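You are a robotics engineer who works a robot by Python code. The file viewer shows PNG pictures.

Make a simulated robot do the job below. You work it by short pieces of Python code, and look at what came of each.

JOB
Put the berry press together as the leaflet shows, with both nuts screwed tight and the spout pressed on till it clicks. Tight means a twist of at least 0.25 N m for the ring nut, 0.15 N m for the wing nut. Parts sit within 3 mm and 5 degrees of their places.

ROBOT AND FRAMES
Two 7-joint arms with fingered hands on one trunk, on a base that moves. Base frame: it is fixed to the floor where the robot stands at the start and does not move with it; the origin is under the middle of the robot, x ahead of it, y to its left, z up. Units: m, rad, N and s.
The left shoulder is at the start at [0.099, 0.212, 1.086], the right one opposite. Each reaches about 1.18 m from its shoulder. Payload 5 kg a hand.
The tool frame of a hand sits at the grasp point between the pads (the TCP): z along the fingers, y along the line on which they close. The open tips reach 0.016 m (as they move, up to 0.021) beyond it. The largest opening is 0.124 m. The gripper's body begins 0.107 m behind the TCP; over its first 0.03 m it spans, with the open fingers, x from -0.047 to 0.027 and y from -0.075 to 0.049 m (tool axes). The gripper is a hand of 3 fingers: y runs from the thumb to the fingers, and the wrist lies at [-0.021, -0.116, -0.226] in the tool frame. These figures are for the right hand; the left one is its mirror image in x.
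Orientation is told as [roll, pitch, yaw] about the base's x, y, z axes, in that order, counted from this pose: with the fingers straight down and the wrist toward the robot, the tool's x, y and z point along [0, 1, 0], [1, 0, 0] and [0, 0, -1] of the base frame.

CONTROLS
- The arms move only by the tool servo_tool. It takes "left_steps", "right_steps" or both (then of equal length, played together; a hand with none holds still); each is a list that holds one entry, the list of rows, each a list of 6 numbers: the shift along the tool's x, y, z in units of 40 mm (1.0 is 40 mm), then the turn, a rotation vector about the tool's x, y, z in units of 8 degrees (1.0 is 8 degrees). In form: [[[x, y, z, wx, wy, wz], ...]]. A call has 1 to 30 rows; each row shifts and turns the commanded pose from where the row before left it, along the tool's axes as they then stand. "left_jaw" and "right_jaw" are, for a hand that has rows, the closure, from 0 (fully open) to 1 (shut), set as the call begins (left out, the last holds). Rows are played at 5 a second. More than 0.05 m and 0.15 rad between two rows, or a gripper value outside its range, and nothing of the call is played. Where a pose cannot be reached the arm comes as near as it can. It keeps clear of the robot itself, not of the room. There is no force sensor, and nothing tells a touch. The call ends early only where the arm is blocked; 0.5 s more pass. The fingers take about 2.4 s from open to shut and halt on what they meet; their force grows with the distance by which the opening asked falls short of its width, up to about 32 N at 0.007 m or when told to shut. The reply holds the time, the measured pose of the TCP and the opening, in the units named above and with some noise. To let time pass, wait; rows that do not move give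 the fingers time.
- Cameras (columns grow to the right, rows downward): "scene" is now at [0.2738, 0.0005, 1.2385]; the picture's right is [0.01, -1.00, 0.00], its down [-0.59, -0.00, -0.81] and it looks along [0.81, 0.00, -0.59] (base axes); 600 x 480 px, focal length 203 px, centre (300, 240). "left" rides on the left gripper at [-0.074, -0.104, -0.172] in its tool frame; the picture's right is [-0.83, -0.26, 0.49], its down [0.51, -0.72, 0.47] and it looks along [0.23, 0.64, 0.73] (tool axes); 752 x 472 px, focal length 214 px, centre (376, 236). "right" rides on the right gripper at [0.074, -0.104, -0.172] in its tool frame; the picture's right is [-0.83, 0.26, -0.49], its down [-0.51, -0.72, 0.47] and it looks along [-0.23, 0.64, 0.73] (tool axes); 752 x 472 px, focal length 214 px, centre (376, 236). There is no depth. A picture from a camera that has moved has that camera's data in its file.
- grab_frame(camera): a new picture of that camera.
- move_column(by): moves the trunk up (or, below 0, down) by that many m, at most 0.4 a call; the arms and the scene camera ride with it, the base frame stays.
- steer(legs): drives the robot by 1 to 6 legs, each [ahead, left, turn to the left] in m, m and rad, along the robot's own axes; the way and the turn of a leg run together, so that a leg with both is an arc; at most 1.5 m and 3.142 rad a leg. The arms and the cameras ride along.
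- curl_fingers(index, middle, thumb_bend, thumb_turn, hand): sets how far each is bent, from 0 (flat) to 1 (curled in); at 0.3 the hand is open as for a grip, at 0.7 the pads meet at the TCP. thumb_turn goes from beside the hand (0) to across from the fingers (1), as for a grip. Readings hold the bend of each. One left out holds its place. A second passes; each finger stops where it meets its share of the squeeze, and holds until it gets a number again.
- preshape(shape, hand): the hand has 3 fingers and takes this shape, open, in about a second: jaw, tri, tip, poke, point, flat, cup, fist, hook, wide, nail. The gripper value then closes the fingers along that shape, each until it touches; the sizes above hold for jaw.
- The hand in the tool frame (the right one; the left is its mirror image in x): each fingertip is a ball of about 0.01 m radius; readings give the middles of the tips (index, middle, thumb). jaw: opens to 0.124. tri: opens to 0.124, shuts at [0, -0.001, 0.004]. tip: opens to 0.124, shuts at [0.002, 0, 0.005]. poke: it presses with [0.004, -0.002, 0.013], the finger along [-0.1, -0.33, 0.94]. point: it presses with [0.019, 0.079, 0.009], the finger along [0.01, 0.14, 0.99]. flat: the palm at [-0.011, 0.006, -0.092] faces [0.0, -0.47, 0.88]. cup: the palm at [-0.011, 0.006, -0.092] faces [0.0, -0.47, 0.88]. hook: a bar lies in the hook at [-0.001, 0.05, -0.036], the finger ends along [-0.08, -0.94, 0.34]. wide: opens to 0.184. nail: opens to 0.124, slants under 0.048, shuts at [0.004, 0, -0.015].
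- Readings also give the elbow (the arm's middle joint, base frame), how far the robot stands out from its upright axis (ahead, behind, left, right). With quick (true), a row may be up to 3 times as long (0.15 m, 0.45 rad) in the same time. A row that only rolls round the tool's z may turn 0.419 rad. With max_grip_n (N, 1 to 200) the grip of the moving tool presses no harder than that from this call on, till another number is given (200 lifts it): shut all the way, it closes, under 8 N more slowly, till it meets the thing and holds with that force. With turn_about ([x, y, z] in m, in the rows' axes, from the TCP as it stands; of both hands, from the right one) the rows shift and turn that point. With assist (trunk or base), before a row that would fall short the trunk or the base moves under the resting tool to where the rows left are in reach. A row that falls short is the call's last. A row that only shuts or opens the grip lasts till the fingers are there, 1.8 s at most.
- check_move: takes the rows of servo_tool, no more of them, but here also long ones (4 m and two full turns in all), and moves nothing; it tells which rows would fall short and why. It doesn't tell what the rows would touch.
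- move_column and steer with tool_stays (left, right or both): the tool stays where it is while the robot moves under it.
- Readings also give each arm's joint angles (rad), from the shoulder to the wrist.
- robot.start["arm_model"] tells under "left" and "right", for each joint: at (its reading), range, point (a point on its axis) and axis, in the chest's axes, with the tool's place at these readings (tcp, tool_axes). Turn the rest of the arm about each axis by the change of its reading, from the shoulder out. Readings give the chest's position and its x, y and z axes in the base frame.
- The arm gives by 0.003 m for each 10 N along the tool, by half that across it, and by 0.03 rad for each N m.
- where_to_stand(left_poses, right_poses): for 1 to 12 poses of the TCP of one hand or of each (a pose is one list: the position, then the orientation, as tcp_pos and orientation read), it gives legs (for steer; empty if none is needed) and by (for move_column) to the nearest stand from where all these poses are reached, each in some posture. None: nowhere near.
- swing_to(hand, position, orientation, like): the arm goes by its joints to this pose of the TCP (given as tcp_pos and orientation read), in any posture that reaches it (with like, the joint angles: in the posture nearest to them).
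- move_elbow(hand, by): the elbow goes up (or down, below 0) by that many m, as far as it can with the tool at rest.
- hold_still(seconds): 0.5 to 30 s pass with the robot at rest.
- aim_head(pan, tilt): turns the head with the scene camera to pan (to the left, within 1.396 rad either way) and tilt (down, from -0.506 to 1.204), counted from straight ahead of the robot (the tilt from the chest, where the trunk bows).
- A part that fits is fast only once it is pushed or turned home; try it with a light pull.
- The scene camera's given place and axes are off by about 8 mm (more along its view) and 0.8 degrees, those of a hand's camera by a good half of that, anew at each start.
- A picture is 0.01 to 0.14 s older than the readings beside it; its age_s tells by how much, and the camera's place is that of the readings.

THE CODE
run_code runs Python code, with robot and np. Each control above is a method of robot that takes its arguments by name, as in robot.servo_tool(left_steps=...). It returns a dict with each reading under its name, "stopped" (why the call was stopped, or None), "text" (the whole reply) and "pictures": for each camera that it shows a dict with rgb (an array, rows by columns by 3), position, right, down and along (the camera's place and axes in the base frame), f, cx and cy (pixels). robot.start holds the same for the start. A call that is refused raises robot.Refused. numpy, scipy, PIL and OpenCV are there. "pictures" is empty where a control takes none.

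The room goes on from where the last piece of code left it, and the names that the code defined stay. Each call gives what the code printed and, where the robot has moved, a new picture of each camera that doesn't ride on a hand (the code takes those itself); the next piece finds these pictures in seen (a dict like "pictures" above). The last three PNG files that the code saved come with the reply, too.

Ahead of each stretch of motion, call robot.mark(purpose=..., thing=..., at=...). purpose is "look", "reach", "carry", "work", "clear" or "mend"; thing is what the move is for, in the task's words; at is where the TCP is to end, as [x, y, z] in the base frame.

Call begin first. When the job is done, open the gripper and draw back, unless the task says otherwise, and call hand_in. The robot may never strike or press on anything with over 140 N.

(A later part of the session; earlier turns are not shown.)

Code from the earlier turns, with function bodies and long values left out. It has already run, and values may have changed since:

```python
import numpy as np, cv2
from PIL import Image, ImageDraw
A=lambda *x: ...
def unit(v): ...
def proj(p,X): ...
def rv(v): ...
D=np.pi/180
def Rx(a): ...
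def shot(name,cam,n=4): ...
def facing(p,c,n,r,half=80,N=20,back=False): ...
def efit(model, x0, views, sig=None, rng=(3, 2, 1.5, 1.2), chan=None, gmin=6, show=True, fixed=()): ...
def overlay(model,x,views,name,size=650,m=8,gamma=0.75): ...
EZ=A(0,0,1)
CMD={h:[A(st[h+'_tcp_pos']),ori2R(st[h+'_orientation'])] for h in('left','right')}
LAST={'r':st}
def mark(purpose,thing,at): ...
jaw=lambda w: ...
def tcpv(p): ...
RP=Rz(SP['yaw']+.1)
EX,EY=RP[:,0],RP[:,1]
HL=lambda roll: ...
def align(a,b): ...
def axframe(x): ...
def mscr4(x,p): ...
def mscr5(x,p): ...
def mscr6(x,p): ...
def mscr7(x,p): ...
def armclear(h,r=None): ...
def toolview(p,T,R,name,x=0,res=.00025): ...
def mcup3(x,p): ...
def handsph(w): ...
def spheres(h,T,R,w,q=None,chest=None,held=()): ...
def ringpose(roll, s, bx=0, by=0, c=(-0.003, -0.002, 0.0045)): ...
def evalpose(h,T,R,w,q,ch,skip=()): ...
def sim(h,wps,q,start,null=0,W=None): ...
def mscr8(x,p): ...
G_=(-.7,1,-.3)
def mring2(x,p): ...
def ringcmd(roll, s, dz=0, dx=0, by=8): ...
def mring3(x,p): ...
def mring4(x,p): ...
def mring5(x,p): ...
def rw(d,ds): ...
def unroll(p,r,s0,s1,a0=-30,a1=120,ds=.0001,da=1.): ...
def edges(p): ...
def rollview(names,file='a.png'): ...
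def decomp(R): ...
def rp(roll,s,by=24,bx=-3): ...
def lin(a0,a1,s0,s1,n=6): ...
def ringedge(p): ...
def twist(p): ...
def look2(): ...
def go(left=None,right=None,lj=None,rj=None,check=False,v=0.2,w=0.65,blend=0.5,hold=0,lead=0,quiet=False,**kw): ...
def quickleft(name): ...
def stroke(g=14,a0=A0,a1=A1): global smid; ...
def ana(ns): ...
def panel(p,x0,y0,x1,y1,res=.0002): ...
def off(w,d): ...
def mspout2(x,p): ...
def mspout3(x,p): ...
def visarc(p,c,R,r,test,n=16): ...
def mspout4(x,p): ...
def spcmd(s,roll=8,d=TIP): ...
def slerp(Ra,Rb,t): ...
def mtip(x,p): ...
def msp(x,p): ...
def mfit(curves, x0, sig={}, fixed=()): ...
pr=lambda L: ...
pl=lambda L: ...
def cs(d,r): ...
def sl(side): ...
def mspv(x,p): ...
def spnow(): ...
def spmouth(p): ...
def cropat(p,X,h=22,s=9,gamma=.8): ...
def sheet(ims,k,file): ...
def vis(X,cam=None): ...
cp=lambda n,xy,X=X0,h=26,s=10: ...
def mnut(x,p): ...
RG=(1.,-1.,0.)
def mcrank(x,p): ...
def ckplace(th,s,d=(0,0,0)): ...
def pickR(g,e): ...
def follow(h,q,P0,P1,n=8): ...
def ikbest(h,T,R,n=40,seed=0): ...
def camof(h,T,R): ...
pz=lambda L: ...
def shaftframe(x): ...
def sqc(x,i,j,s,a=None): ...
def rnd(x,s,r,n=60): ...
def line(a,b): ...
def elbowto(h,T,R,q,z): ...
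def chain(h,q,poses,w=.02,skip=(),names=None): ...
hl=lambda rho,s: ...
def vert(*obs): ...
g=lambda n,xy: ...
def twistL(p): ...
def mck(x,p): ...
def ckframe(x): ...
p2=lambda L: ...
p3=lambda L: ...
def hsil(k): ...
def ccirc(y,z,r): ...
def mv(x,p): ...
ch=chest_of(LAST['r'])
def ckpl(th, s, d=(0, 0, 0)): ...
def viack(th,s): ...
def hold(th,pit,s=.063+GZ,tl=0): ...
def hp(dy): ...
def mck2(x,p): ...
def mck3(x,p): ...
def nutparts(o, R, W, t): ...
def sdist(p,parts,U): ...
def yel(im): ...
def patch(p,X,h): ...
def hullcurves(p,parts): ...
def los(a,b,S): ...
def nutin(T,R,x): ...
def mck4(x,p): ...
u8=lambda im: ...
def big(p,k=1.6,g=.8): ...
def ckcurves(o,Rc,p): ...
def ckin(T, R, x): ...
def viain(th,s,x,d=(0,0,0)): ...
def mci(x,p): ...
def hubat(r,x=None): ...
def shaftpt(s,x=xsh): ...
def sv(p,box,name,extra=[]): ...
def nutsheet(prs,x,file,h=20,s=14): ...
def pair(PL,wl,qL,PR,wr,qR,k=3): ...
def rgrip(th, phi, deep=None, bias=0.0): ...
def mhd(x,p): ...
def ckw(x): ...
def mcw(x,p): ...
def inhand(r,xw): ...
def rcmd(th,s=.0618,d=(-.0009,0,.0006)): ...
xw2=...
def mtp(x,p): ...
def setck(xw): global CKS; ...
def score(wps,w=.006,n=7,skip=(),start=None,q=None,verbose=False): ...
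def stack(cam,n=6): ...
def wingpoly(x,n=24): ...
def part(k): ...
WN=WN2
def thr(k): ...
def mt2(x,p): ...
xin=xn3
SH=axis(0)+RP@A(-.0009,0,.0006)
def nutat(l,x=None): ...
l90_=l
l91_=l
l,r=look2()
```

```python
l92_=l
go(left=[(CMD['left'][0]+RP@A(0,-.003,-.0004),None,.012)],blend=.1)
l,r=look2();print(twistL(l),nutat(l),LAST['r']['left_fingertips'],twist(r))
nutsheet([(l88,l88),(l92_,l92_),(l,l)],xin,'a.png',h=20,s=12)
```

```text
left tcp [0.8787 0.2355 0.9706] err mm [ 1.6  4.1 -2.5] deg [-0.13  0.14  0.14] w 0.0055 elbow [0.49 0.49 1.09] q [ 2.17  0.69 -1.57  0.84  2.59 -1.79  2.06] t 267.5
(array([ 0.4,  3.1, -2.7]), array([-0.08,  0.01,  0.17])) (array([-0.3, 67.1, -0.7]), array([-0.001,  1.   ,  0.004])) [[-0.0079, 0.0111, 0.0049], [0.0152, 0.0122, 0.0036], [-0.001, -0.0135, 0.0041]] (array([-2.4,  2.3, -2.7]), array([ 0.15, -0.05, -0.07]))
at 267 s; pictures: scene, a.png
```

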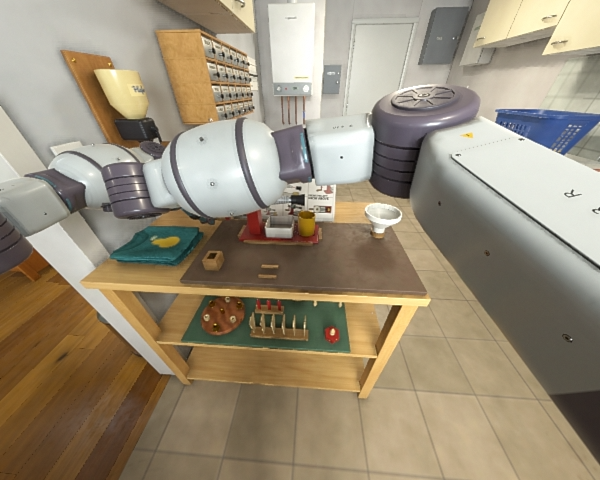

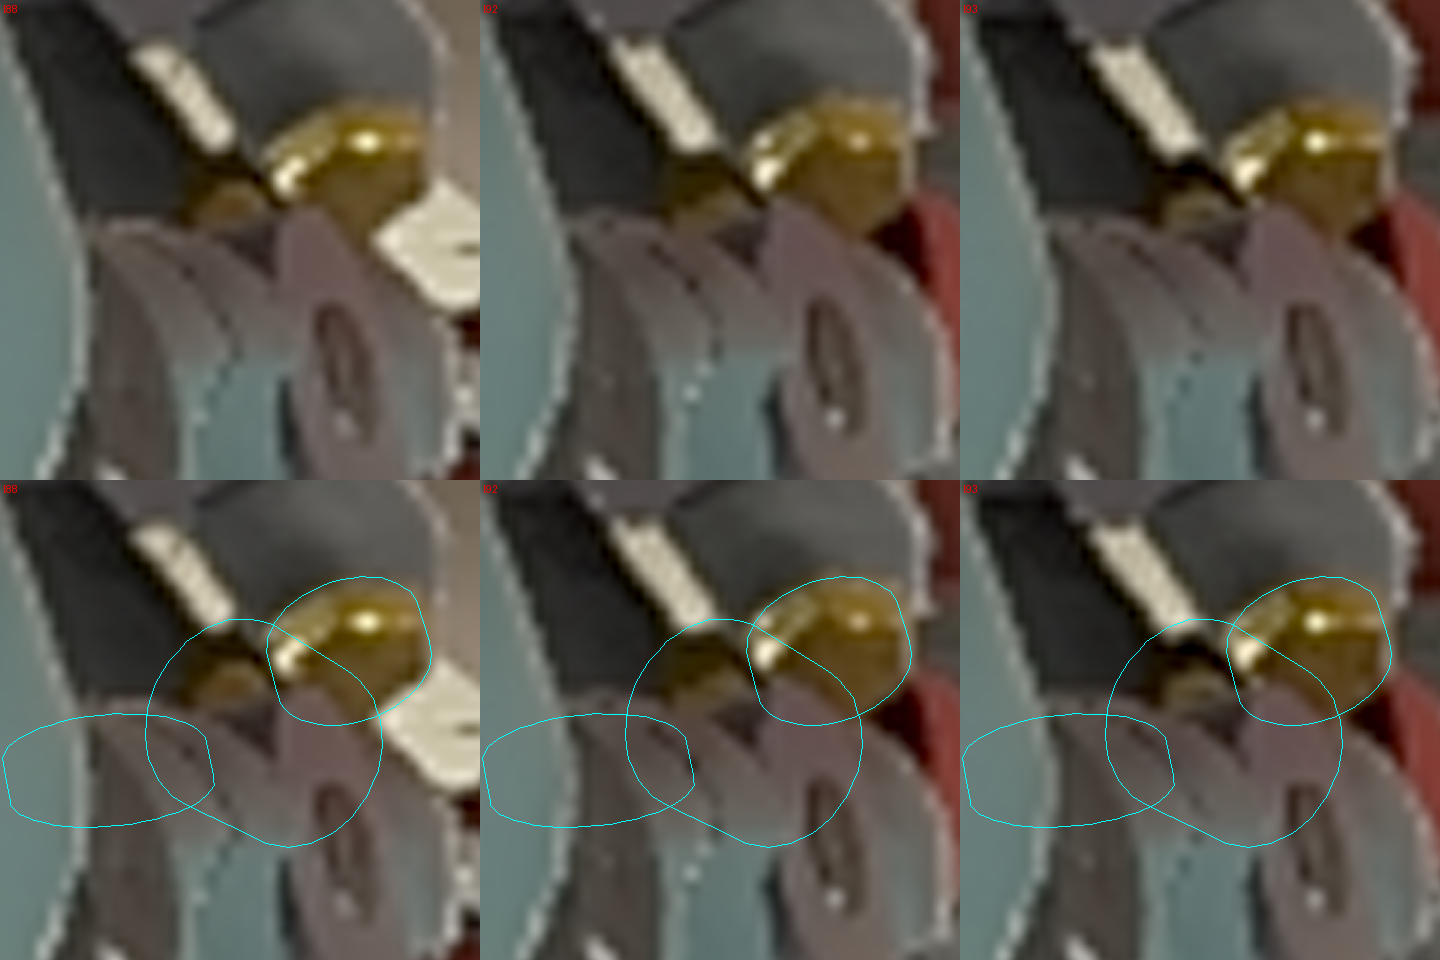

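```python
l93_=l
go(left=[(CMD['left'][0]+RP@A(0,-.002,.0003),None,.012)],blend=.1)
l,r=look2();print(twistL(l),nutat(l),LAST['r']['left_fingertips'],twist(r))
nutsheet([(l88,l88),(l93_,l93_),(l,l)],xin,'a.png',h=20,s=12)
```

```text
left tcp [0.8784 0.2339 0.9708] err mm [ 1.4  4.5 -2.6] deg [-0.08  0.06  0.11] w 0.0054 elbow [0.49 0.49 1.09] q [ 2.17  0.69 -1.57  0.84  2.59 -1.79  2.06] t 267.9
(array([ 0.5,  4.8, -2.9]), array([-0.08,  0.02,  0.18])) (array([-0.1, 66.7, -0.6]), array([-0.001,  1.   ,  0.004])) [[-0.0078, 0.0095, 0.0056], [0.0152, 0.0122, 0.0036], [-0.0007, -0.0133, 0.0022]] (array([-2.4,  2.3, -2.7]), array([ 0.16, -0.05, -0.09]))
at 268 s; pictures: scene, a.png
```

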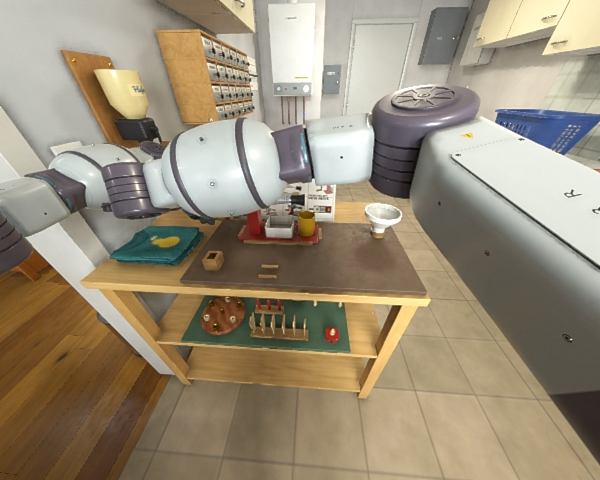

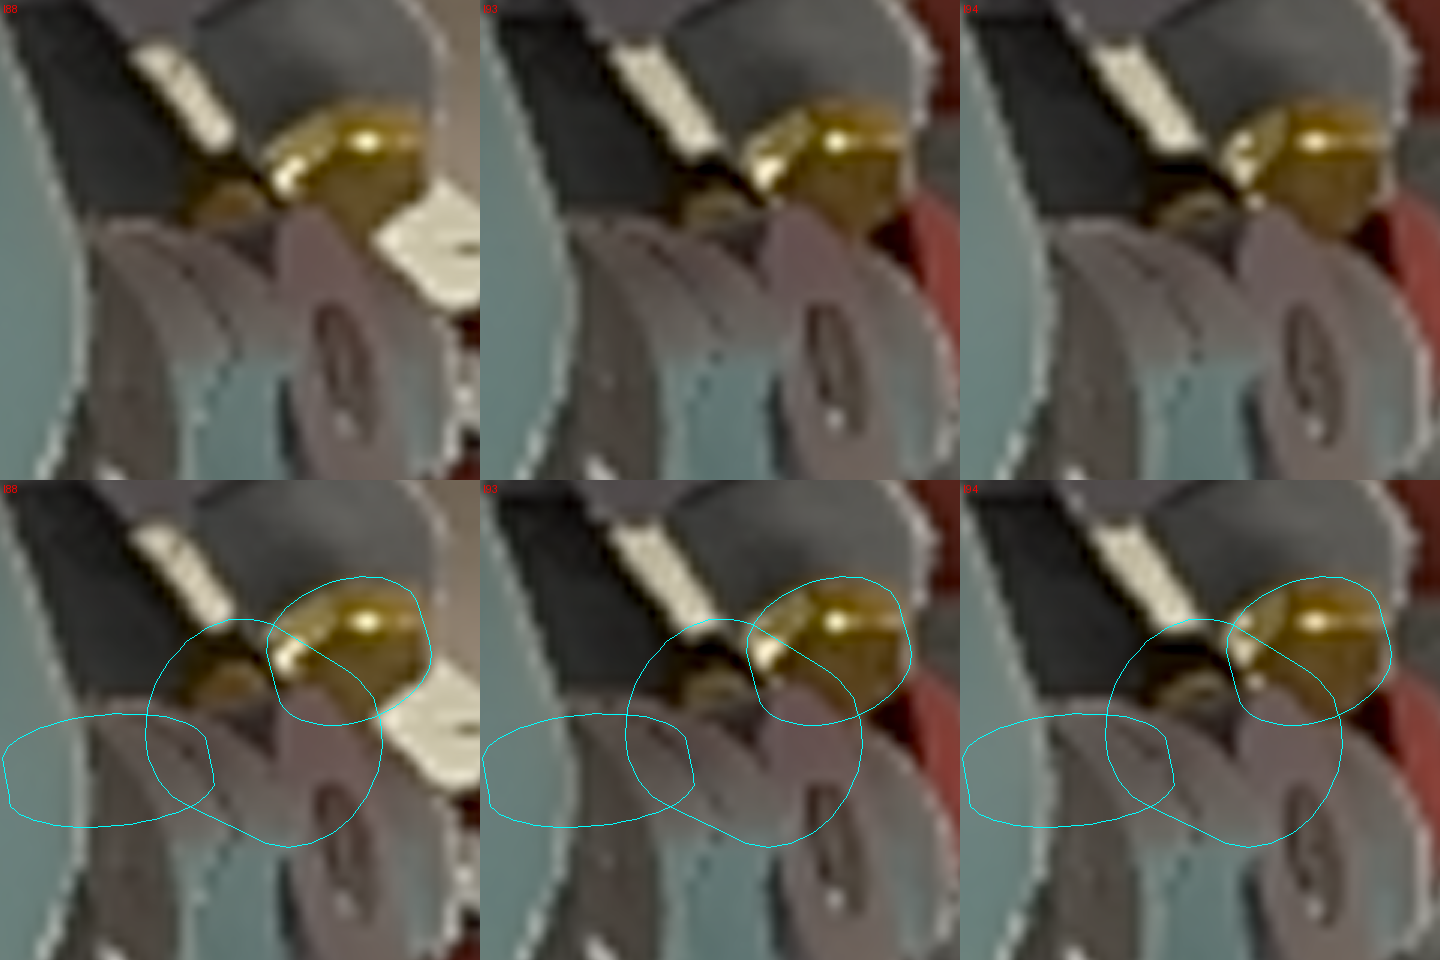

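```python
l94_,r94_=l,r
qL=A(LAST['r']['left_joint angles']);qR=A(LAST['r']['right_joint angles']);TR_,RR_=tcpv(r);TL94,RL94=tcpv(l)
def rightat(dth):
    Q=rv(-EY*dth*D);T,R=SH+Q@(TR_-SH),Q@RR_;q=follow('right',qR,(TR_,RR_),(T,R));return T,R,q
def udir(th): return rv(-EY*th*D)@EZ
THB=lambda w:A(0,-(w/2+.0105),.003)
def spinpose(R,al,s,w,rc=.0205): return SH+EY*s+udir(al)*rc-R@THB(w),R
for dth in(0,14,28):
    T,R,q=rightat(dth);SR=spheres('right',T,R,.02,q,ch);setck({**xw2,'th':xw2['th']+dth})
    print('crank',106+dth,np.round(q,2),evalpose('right',T,R,.02,q,ch,('crank',))[2])
    for rho in(-105,-90,-75,-60,-45,-30):
        for tl in(0,):
            Rr=HL(rho)@Rx(tl);P=[spinpose(Rr,a,.081,.042) for a in range(0,361,45)];q0=follow('left',qL,(TL94,RL94),P[0])
            print('  ',rho,tl,score(P[1:],w=.042,n=1,start=P[0],q=q0,skip=('shaft',)))
```

```text
crank 106 [ 2.43 -0.03 -1.75  1.61 -2.41  1.65 -1.42] middle-barrel 41 middle-shaft 46 index-shaft 56 index-barrel 62
   -105 0 thumb-crank 7 index-towel 10 middle-towel 12 palm-towel 13 middle-crank 16
   -90 0 middle-towel 6 thumb-crank 7 index-towel 11 middle-table 12 palm-towel 14
   -75 0 middle-towel 5 thumb-crank 7 palm-towel 8 middle-table 11 thumb-Rmiddle 14
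   -60 0 thumb-crank 7 palm-towel 7 middle-towel 9 thumb-Rindex 11 thumb-Rmiddle 12
   -45 0 thumb-crank 7 thumb-Rindex 9 thumb-Rmiddle 10 palm-towel 11 arm-wall 21
   -30 0 thumb-crank 6 thumb-Rindex 7 thumb-Rmiddle 9 thumb-barrel 21 arm-wall 22
crank 120 [ 2.42 -0.07 -1.88  1.66 -2.63  1.72 -1.26] middle-barrel 40 middle-shaft 46 thumb-block 56 index-shaft 56
   -105 0 middle-Rmiddle 3 middle-crank 4 thumb-crank 6 index-towel 10 middle-Rindex 11
   -90 0 thumb-crank 6 middle-towel 6 index-towel 11 middle-table 12 palm-towel 14
   -75 0 middle-towel 5 thumb-crank 6 palm-towel 8 middle-table 11 thumb-Rmiddle 16
   -60 0 thumb-crank 6 palm-towel 7 middle-towel 9 thumb-Rmiddle 14 thumb-Rindex 16
   -45 0 thumb-crank 6 palm-towel 11 thumb-Rmiddle 12 thumb-Rindex 13 arm-wall 21
   -30 0 thumb-crank 6 thumb-Rindex 10 thumb-Rmiddle 10 thumb-barrel 21 arm-wall 22
crank 134 [ 2.4  -0.13 -2.03  1.64 -2.84  1.81 -1.13] thumb-block 40 middle-barrel 40 middle-shaft 46 thumb-table 52
   -105 0 middle-crank -13 middle-Rmiddle -11 middle-Rindex -2 middle-Rthumb -0 thumb-crank 6
   -90 0 middle-crank 4 middle-Rmiddle 5 thumb-crank 6 middle-towel 6 index-towel 11
   -75 0 middle-towel 5 thumb-crank 6 palm-towel 8 middle-table 11 middle-crank 17
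   -60 0 thumb-crank 6 palm-towel 7 middle-towel 9 middle-table 17 thumb-Rmiddle 17
   -45 0 thumb-crank 5 palm-towel 11 thumb-Rindex 15 thumb-Rmiddle 15 arm-wall 21
   -30 0 thumb-crank 5 thumb-Rindex 12 thumb-Rmiddle 13 thumb-barrel 21 arm-wall 22
at 268 s; pictures: none, as the robot has not moved
```

```python
def lturn(a,P0,ds=0.):
    Q=rv(-EY*a*D);return SH+Q@(P0[0]-SH)-EY*ds,Q@P0[1]
for dth in(0,12):
    T,R,q=rightat(dth);SR=spheres('right',T,R,.02,q,ch);setck({**xw2,'th':xw2['th']+dth})
    print(dth,'stroke',score([lturn(a,(TL94,RL94)) for a in(20,40,60,76)],w=.006,n=3,start=(TL94,RL94),skip=('shaft',)))
    for rho,tl in((-45,0),(-50,0),(-50,-5),(-55,-5)):
        Rr=HL(rho)@Rx(tl);P=[spinpose(Rr,a,.080,.035) for a in range(0,361,30)];q0=follow('left',qL,(TL94,RL94),P[0])
        print('  ',rho,tl,score(P[1:],w=.035,n=1,start=P[0],q=q0,skip=('shaft',)))
o,Rn=nutin(TL94,RL94,xin);print('wing dir th',np.degrees(np.arctan2(-Rn[:,1]@EX,Rn[:,1]@EZ)))
```

```text
0 stroke middle-crank 2 index-crank 5 thumb-crank 6 arm-wall 18 middle-barrel 18
   -45 0 thumb-crank 5 thumb-Rindex 9 thumb-Rmiddle 10 palm-towel 14 thumb-barrel 20
   -50 0 thumb-crank 5 thumb-Rindex 10 thumb-Rmiddle 10 palm-towel 12 middle-towel 18
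   -50 -5 thumb-crank 5 thumb-Rindex 8 thumb-Rmiddle 9 palm-towel 20 thumb-barrel 20
   -55 -5 thumb-crank 5 thumb-Rindex 9 thumb-Rmiddle 10 palm-towel 19 thumb-barrel 20
12 stroke middle-crank 2 index-crank 5 thumb-crank 6 middle-Rindex 14 arm-wall 18
   -45 0 thumb-crank 4 thumb-Rmiddle 11 thumb-Rindex 12 palm-towel 14 thumb-barrel 20
   -50 0 thumb-crank 4 thumb-Rmiddle 12 palm-towel 12 thumb-Rindex 13 middle-towel 18
   -50 -5 thumb-crank 4 thumb-Rmiddle 11 thumb-Rindex 11 palm-towel 20 thumb-barrel 20
   -55 -5 thumb-crank 4 thumb-Rmiddle 12 thumb-Rindex 13 palm-towel 19 thumb-barrel 20
wing dir th 61.74832540517635
at 268 s; pictures: none, as the robot has not moved
```

```python
EL=CMD['left'][0]-TL94;RLO=CMD['left'][1]@RL94.T
def lt(a):
    T,R=lturn(a,(TL94,RL94));return T+EL+RP@A(.0003,.0005,-.0006)*a/74,RLO@R
mark('work','wing nut',lt(74)[0])
go(left=[lt(a) for a in np.linspace(74/6,74,6)],w=.7,blend=.4)
l,r=look2();print(twistL(l),nutat(l),LAST['r']['left_fingertips'],twist(r))
nutsheet([(l94_,l94_),(l,l),(l,r)],xin,'a.png',h=20,s=12)
Image.fromarray(np.vstack([big(l),big(r)])).save('b.png')
```

```text
left tcp [0.8743 0.2329 0.977 ] err mm [-0.3  2.9 -1.5] deg [0.26 0.07 0.27] w 0.0066 elbow [0.38 0.6  1.04] q [ 1.95  1.01 -1.31  1.42  2.38 -0.9   1.17] t 270.7
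(array([-0.3,  2.8, -1.2]), array([0.22, 0.13, 0.24])) (array([ 0.1, 65.3,  0.7]), array([-0.005,  1.   ,  0.005])) [[-0.0087, 0.0114, 0.0048], [0.0152, 0.0122, 0.0036], [0.0008, -0.0136, 0.0027]] (array([-2. ,  1.4, -2.8]), array([ 0.14, -0.14,  0.03]))
at 271 s; pictures: scene, a.png, b.png
```

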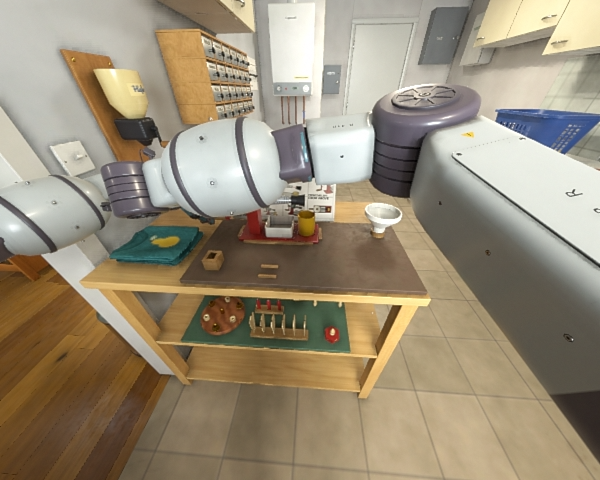

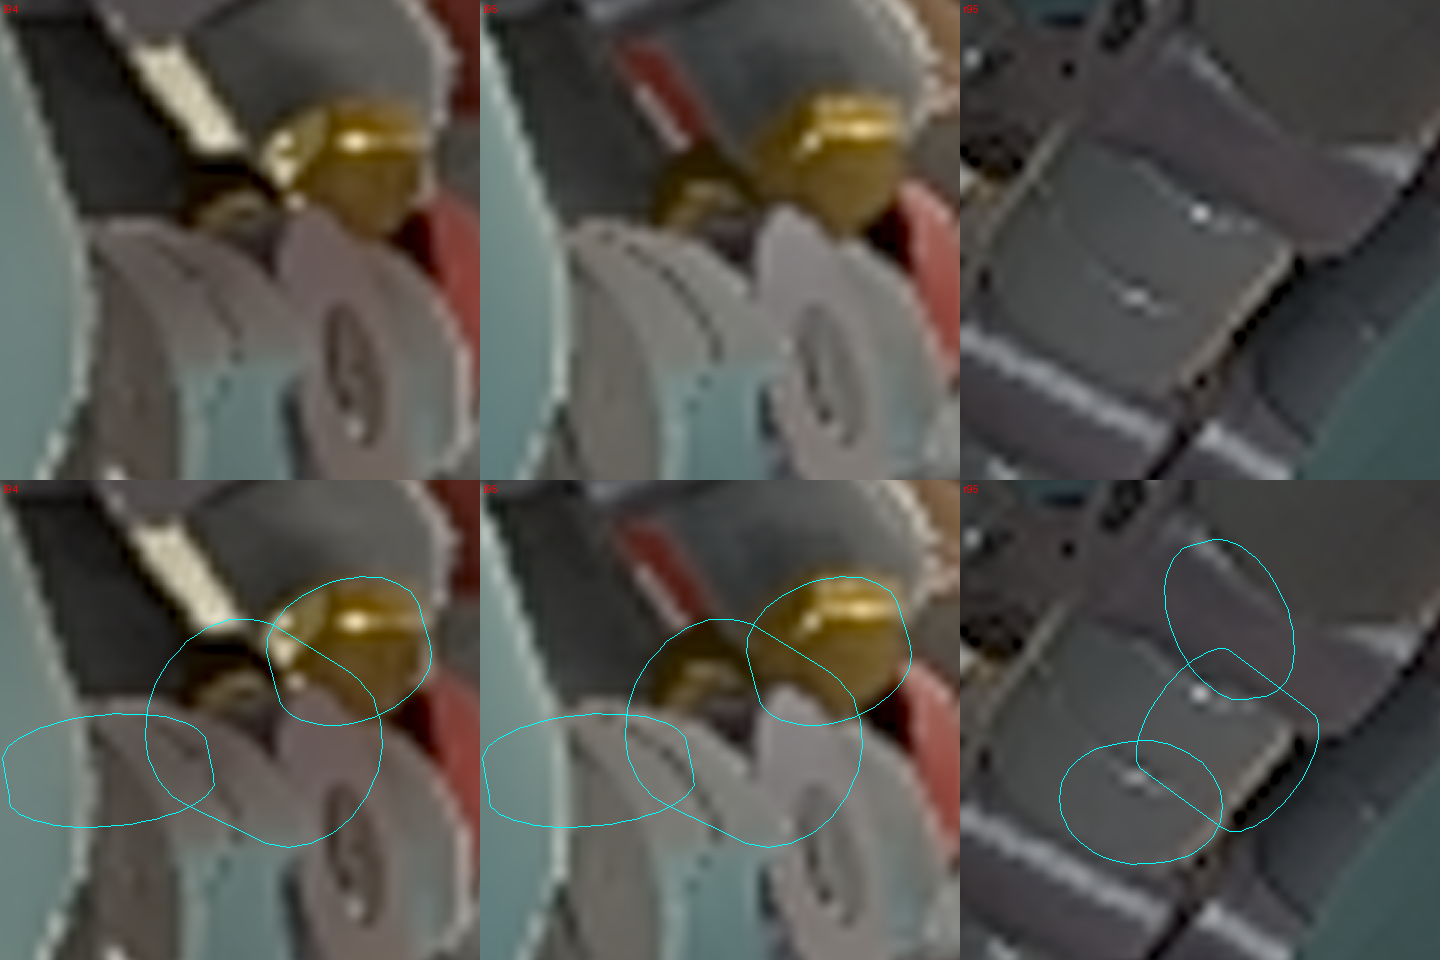

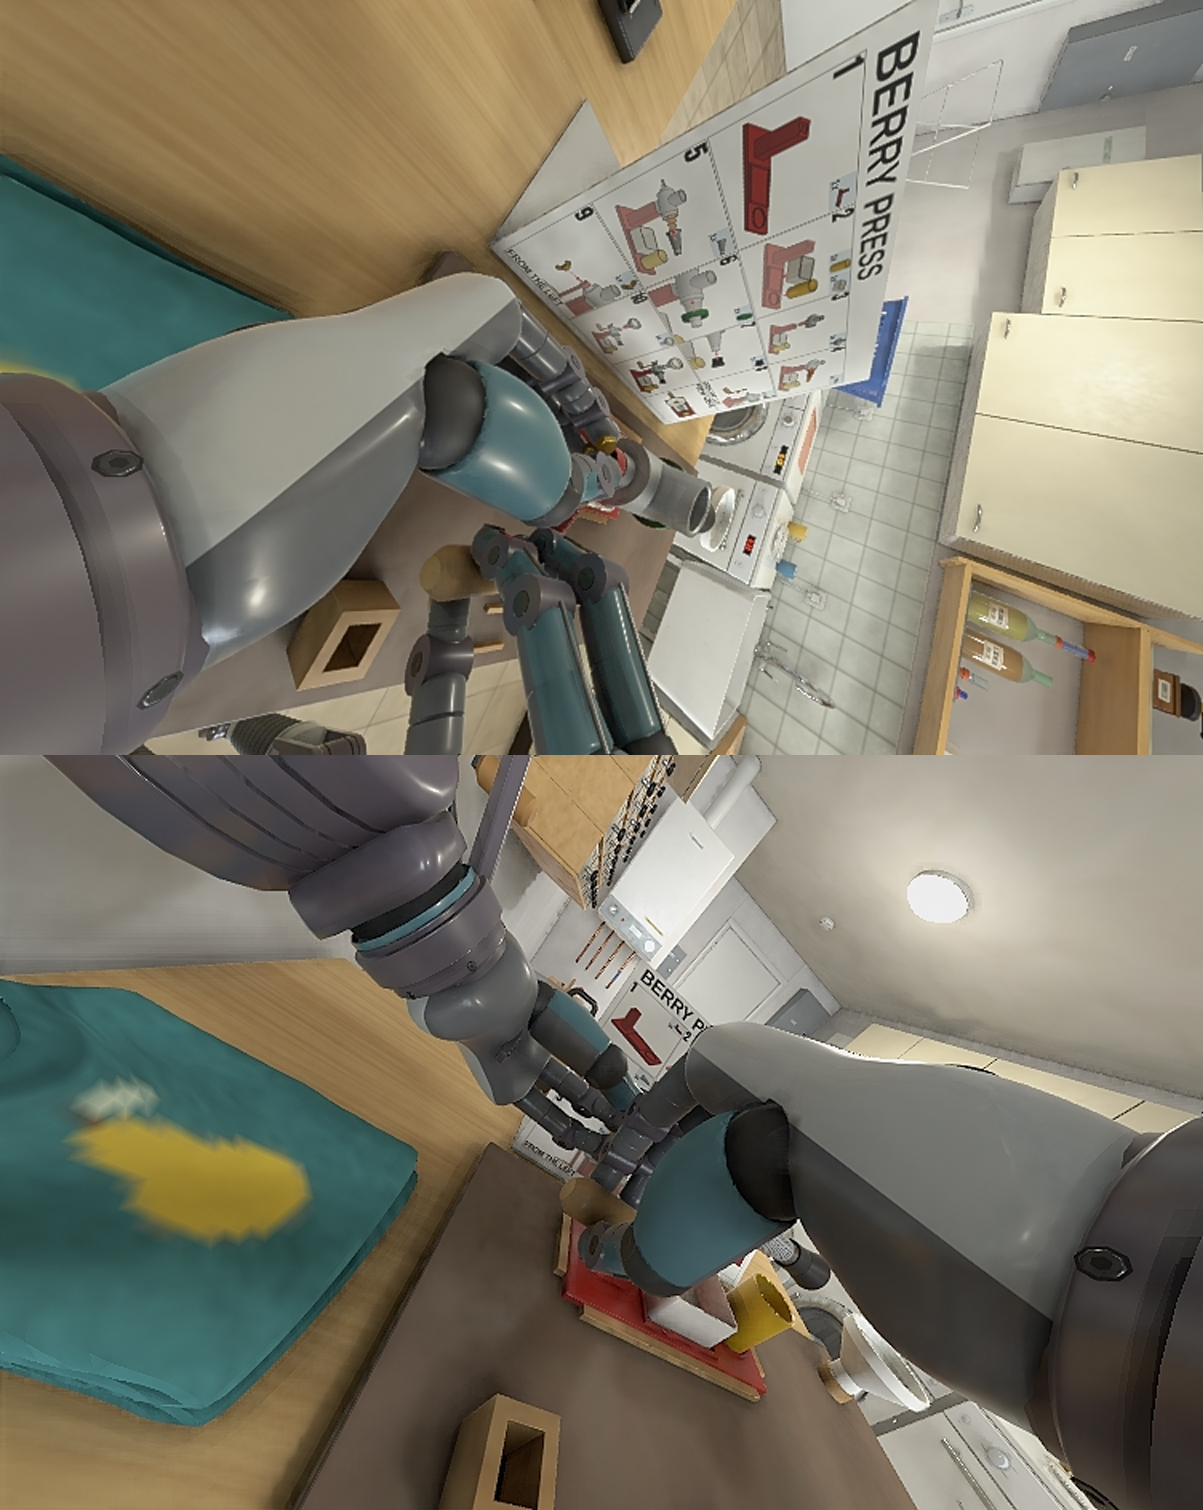

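```python
l95_=l;RS=CMD['left'][1].copy();RSa=tcpv(l)[1];WS=.036
ELs=RP@A(.0002,-.001,.002)
def sp(al,s,rc=.021): return (spinpose(RSa,al,s,WS,rc)[0]+ELs,RS)
mark('work','wing nut',sp(90,.081)[0])
go(left=[(CMD['left'][0]+EY*.002,None,.01,.35),sp(60,.081,.025)+(.04,),sp(88,.081,.0215)+(.04,)],lj=jaw(WS),lead=1,blend=.2)
l,r=look2();print(twistL(l),LAST['r']['left_fingertips'],twist(r))
def thumbat(l):
    T,R=tcpv(l);d=(T+R@A(LAST['r']['left_fingertips'][2])-SH)@RP;return np.round([np.degrees(np.arctan2(-d[0],d[2])),np.hypot(d[0],d[2])*1000,d[1]*1000],1)
print(thumbat(l))
def nutw(x):
    u=udir(x['th']);return SH+RP@A(x['dx'],x['s'],x['dz']),np.stack([np.cross(u,EY),u,EY],1)
def nshow(ps,xs,file,h=24,s=14):
    top=[];bot=[]
    for p,x in zip(ps,xs):
        o,Rn=nutw(x);c=o+Rn[:,2]*.006
        im=cropat(p,c,h=h,s=s,gamma=.7);top.append(im);I=Image.fromarray(im.copy());d=ImageDraw.Draw(I);u0=proj(p,c)-h
        for cv in hullcurves(p,nutparts(o,Rn,WN,.003)): d.line([tuple(q) for q in (proj(p,cv)-u0)*s],fill=(0,255,255))
        bot.append(np.asarray(I))
    sheet(top+bot,len(top),file) if len(top)>1 else sheet(top+bot,2,file)
xN=dict(th=136.,s=.0665,dx=0.,dz=0.)
nshow([l],[xN],'a.png',s=16)
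```

```text
left tcp [0.8714 0.2361 0.9523] err mm [ 0.6  1.2 -1.1] deg [-0.07  0.05  0.14] w 0.0357 elbow [0.37 0.6  1.02] q [ 1.9   1.01 -1.29  1.42  2.39 -0.89  1.13] t 273.7
(array([-0.2,  0.8, -1.5]), array([0.  , 0.11, 0.11])) [[-0.0091, 0.0279, 0.0053], [0.0153, 0.0283, 0.0038], [-0.0004, -0.0285, 0.0042]] (array([-1.9,  1.2, -3. ]), array([ 0.16, -0.15, -0.  ]))
[85.8 21.3 79.7]
at 274 s; pictures: scene, a.png
```

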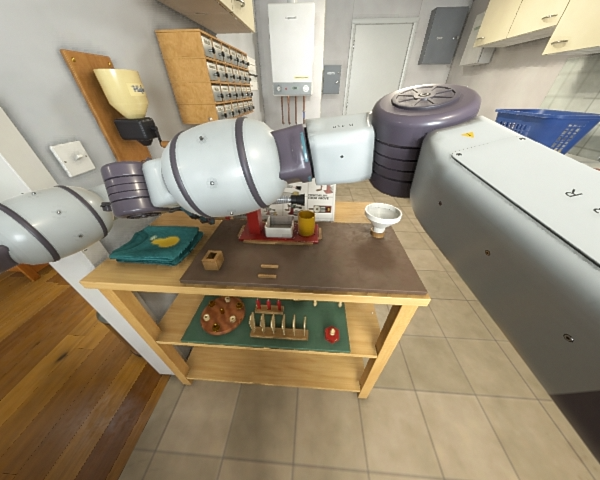

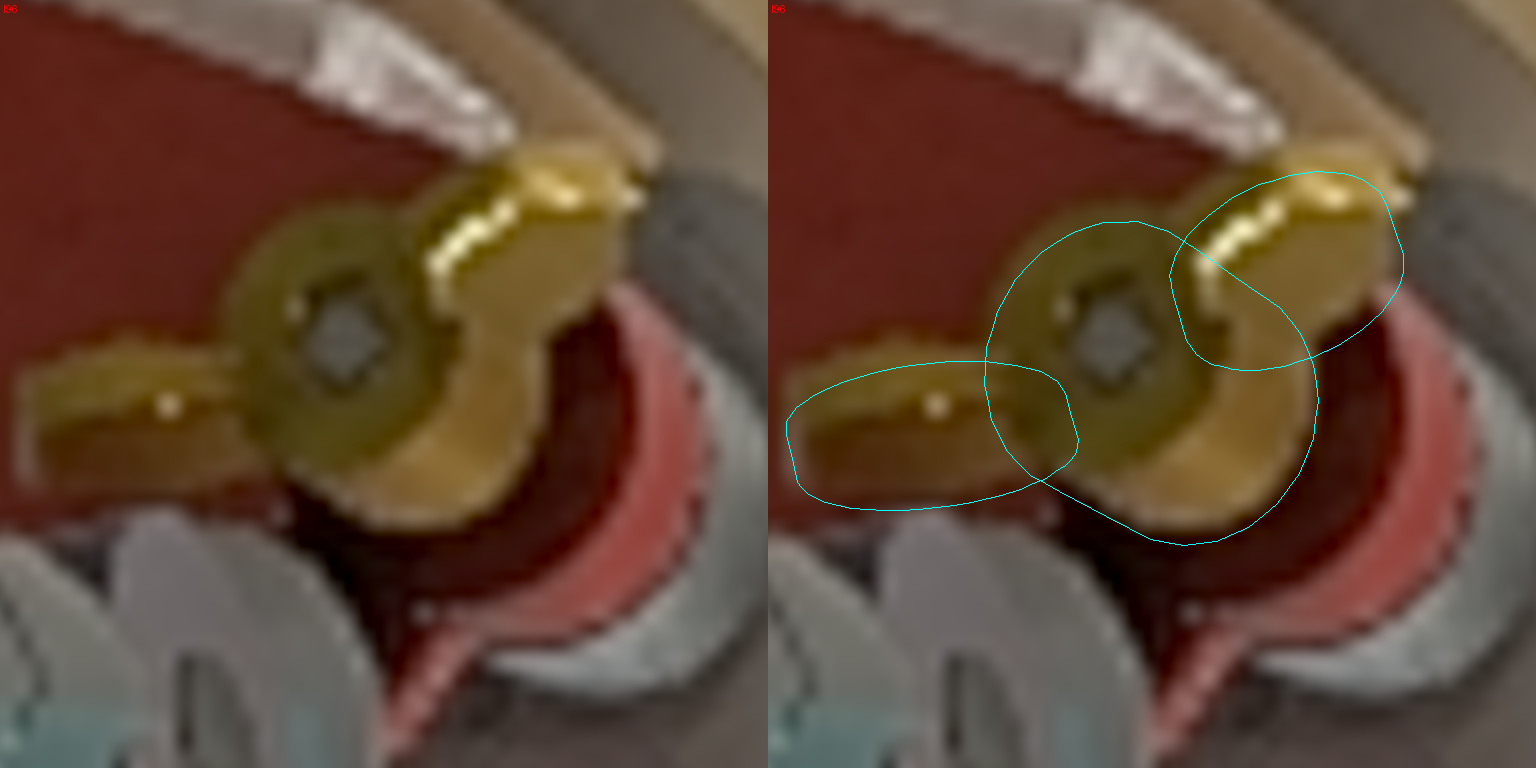

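```python
l96_=l;WHT=A(.33,.33,.33)
def mnw(x,p):
    o,Rn=nutw(x);c=SH+RP@A(x['hx'],x['sh'],x['hz']);top=o+EY*x['h'];cs=[]
    cs+=[(facing(p,o,EY,.008,x.get('ha',50),12),G_)]
    cs+=[(facing(p,top,EY,.008,45,10,back=True),G_),(facing(p,top,EY,.008,35,8),None)]
    cs+=[(facing(p,c,EY,.012,45,12),None),(facing(p,c-EY*.012,EY,.012,45,12),RG)]
    return cs
x0=dict(th=136.,s=.0668,dx=.0005,dz=0.,hx=0.,hz=0.,sh=.0625,h=.012)
xN=efit(mnw,x0,[l],sig=dict(s=.003,dx=.001,dz=.001,hx=.001,hz=.001,h=.0005),fixed=('th','sh'),rng=(2,1.5,1.2))
overlay(mnw,xN,[l],'a.png',size=800,m=10)
def gapof(x,p):
    v=unit(SH+EY*.066-p['position'])@RP;d=A(x['dx']-x['hx'],0,x['dz']-x['hz']);e=A(v[0],0,v[2])
    return (x['s']-x['sh']-(d@e)/(e@e)*v[1])*1000
print('gap',gapof(xN,l))
```

```text
s=0.0664(0.0015) dx=0.0010(0.0003) dz=-0.0008(0.0008) hx=0.0009(0.0002) hz=-0.0007(0.0001) h=0.0120(0.0005) | n 46 med 0.16
gap 4.118854923114824
at 274 s; pictures: a.png
```

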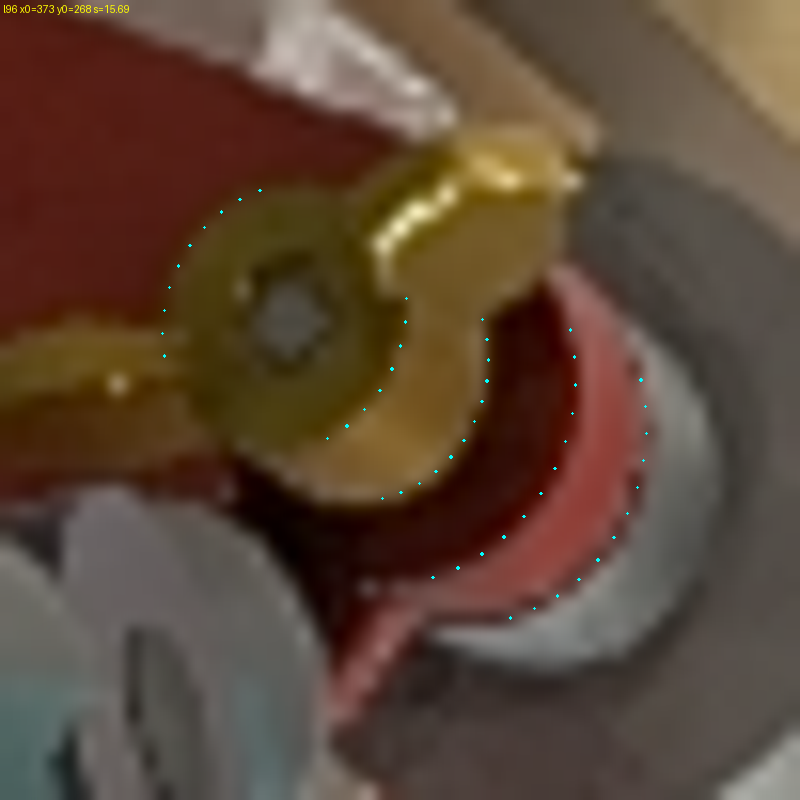

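```python
xN0=xN;ELs=RP@A(.0007,-.0005,.0012)
def spin(a0,a1,s0,s1,step=24,rc=.0212,**k):
    n=int(np.ceil((a1-a0)/step-1e-6));go(left=[sp(a0+(a1-a0)*t,s0+(s1-s0)*t,rc)+(.2,.2001) for t in np.arange(1,n+1)/n],blend=0,**k)
mark('work','wing nut',sp(448,.0795)[0])
spin(88,448,.081,.0795)
l,r=look2();print(twistL(l),LAST['r']['left_fingertips'],twist(r),thumbat(l))
xN=efit(mnw,{**xN0,'s':xN0['s']-.002},[l],sig=dict(s=.003,dx=.001,dz=.001,hx=.001,hz=.001,h=.0005),fixed=('th','sh'),rng=(2,1.5,1.2));print('gap',gapof(xN,l))
nshow([l96_,l],[xN0,{**xN,'th':123.}],'a.png',s=14)
```

```text
left tcp [0.8695 0.2348 0.9508] err mm [-2.   0.9 -1.7] deg [-0.02  0.21  0.11] w 0.037 elbow [0.37 0.6  1.01] q [ 1.9   1.01 -1.27  1.43  2.37 -0.89  1.15] t 277.2
(array([-0.7,  1. , -1.5]), array([-0.03,  0.14,  0.18])) [[-0.0091, 0.0279, 0.0053], [0.0153, 0.0283, 0.0038], [0.0008, -0.0304, 0.0044]] (array([-2.2,  1.3, -3.2]), array([ 0.15, -0.06,  0.01])) [86.7 23.2 78.7]
s=0.0650(0.0012) dx=0.0014(0.0002) dz=-0.0010(0.0007) hx=0.0012(0.0002) hz=-0.0009(0.0001) h=0.0120(0.0005) | n 48 med 0.09
gap 2.8224037329523193
at 277 s; pictures: scene, a.png
```

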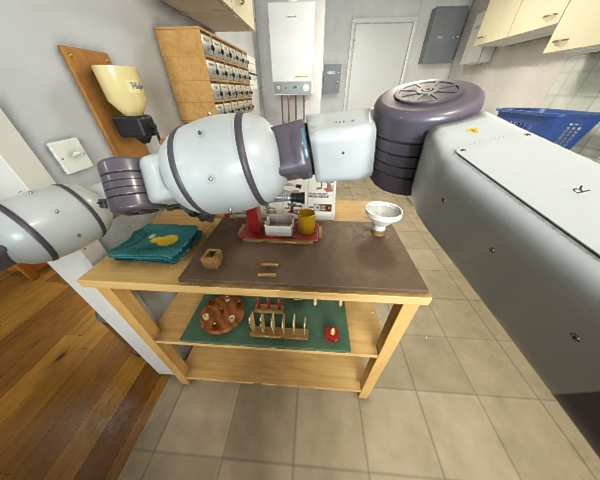

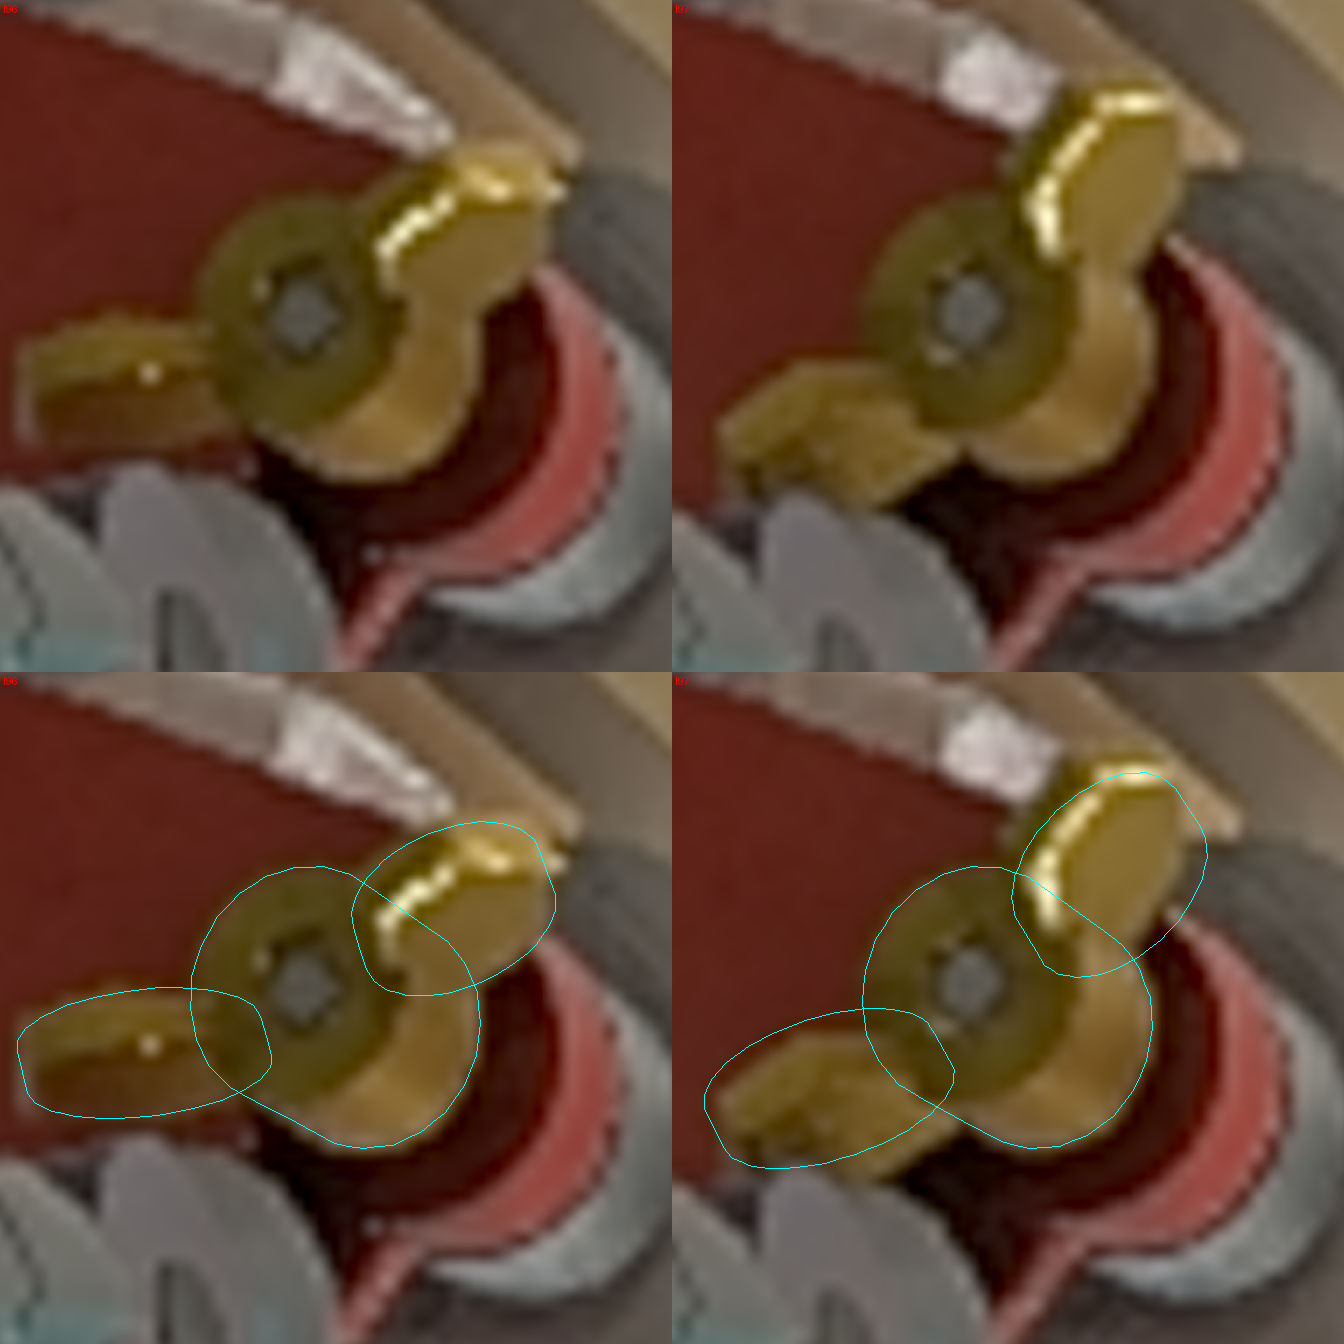

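```python
l97_=l;xN1=xN;ELs=RP@A(.0014,-.0005,.0008)
def thq():
    rr=LAST['r'];T=A(rr['left_tcp_pos'])+TB;d=(T+RSa@A(rr['left_fingertips'][2])-SH)@RP-A(.001,0,-.0006);return np.round([np.degrees(np.arctan2(-d[0],d[2])),np.hypot(d[0],d[2])*1000,d[1]*1000],1)
TB=A(.0003,0,0)
spin(448,688,.0795,.0788,rc=.0205);t=thq();lag=(688-t[0]+180)%360-180;print(t,lag,LAST['r']['left_fingertips'][2])
lm=shot('lm1','left')
if lag<12:
    spin(688,808,.0788,.0783,rc=.0205)
l,r=look2();print(twistL(l),LAST['r']['left_fingertips'],twist(r),thumbat(l),thq())
xN=efit(mnw,{**xN1,'s':xN1['s']-.0013},[l],sig=dict(s=.003,dx=.001,dz=.001,hx=.001,hz=.001,h=.0005),fixed=('th','sh'),rng=(2,1.5,1.2));print('gap',gapof(xN,l))
nshow([l97_,l,lm],[{**xN1,'th':117.},{**xN,'th':117.},{**xN,'th':0.}],'a.png',s=12)
```

```text
left tcp [0.9035 0.2323 0.968 ] err mm [-0.7  1.  -0.8] deg [0.02 0.14 0.1 ] w 0.0372 elbow [0.4  0.58 1.02] q [ 1.96  0.95 -1.29  1.32  2.38 -0.94  1.14] t 279.8
[-37.1  22.7  78.5] 5.100000000000023 [-0.0016, -0.0289, 0.0044]
left tcp [0.8706 0.2338 0.9493] err mm [-2.2  1.2 -2.8] deg [0.09 0.15 0.13] w 0.0365 elbow [0.37 0.6  1.01] q [ 1.91  1.01 -1.28  1.43  2.37 -0.89  1.15] t 281.3
(array([-1.6,  0.9, -2.1]), array([-0.01,  0.17,  0.16])) [[-0.0091, 0.0279, 0.0053], [0.0153, 0.0283, 0.0038], [0.0021, -0.0304, 0.0049]] (array([-1.8,  0.9, -3.2]), array([ 0.15, -0.05,  0.01])) [91.5 23.6 77. ] [92.5 23.5 78.1]
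s=0.0634(0.0013) dx=0.0012(0.0002) dz=-0.0014(0.0007) hx=0.0009(0.0002) hz=-0.0009(0.0001) h=0.0120(0.0005) | n 47 med 0.11
gap 1.6825195057860554
at 282 s; pictures: scene, a.png
```

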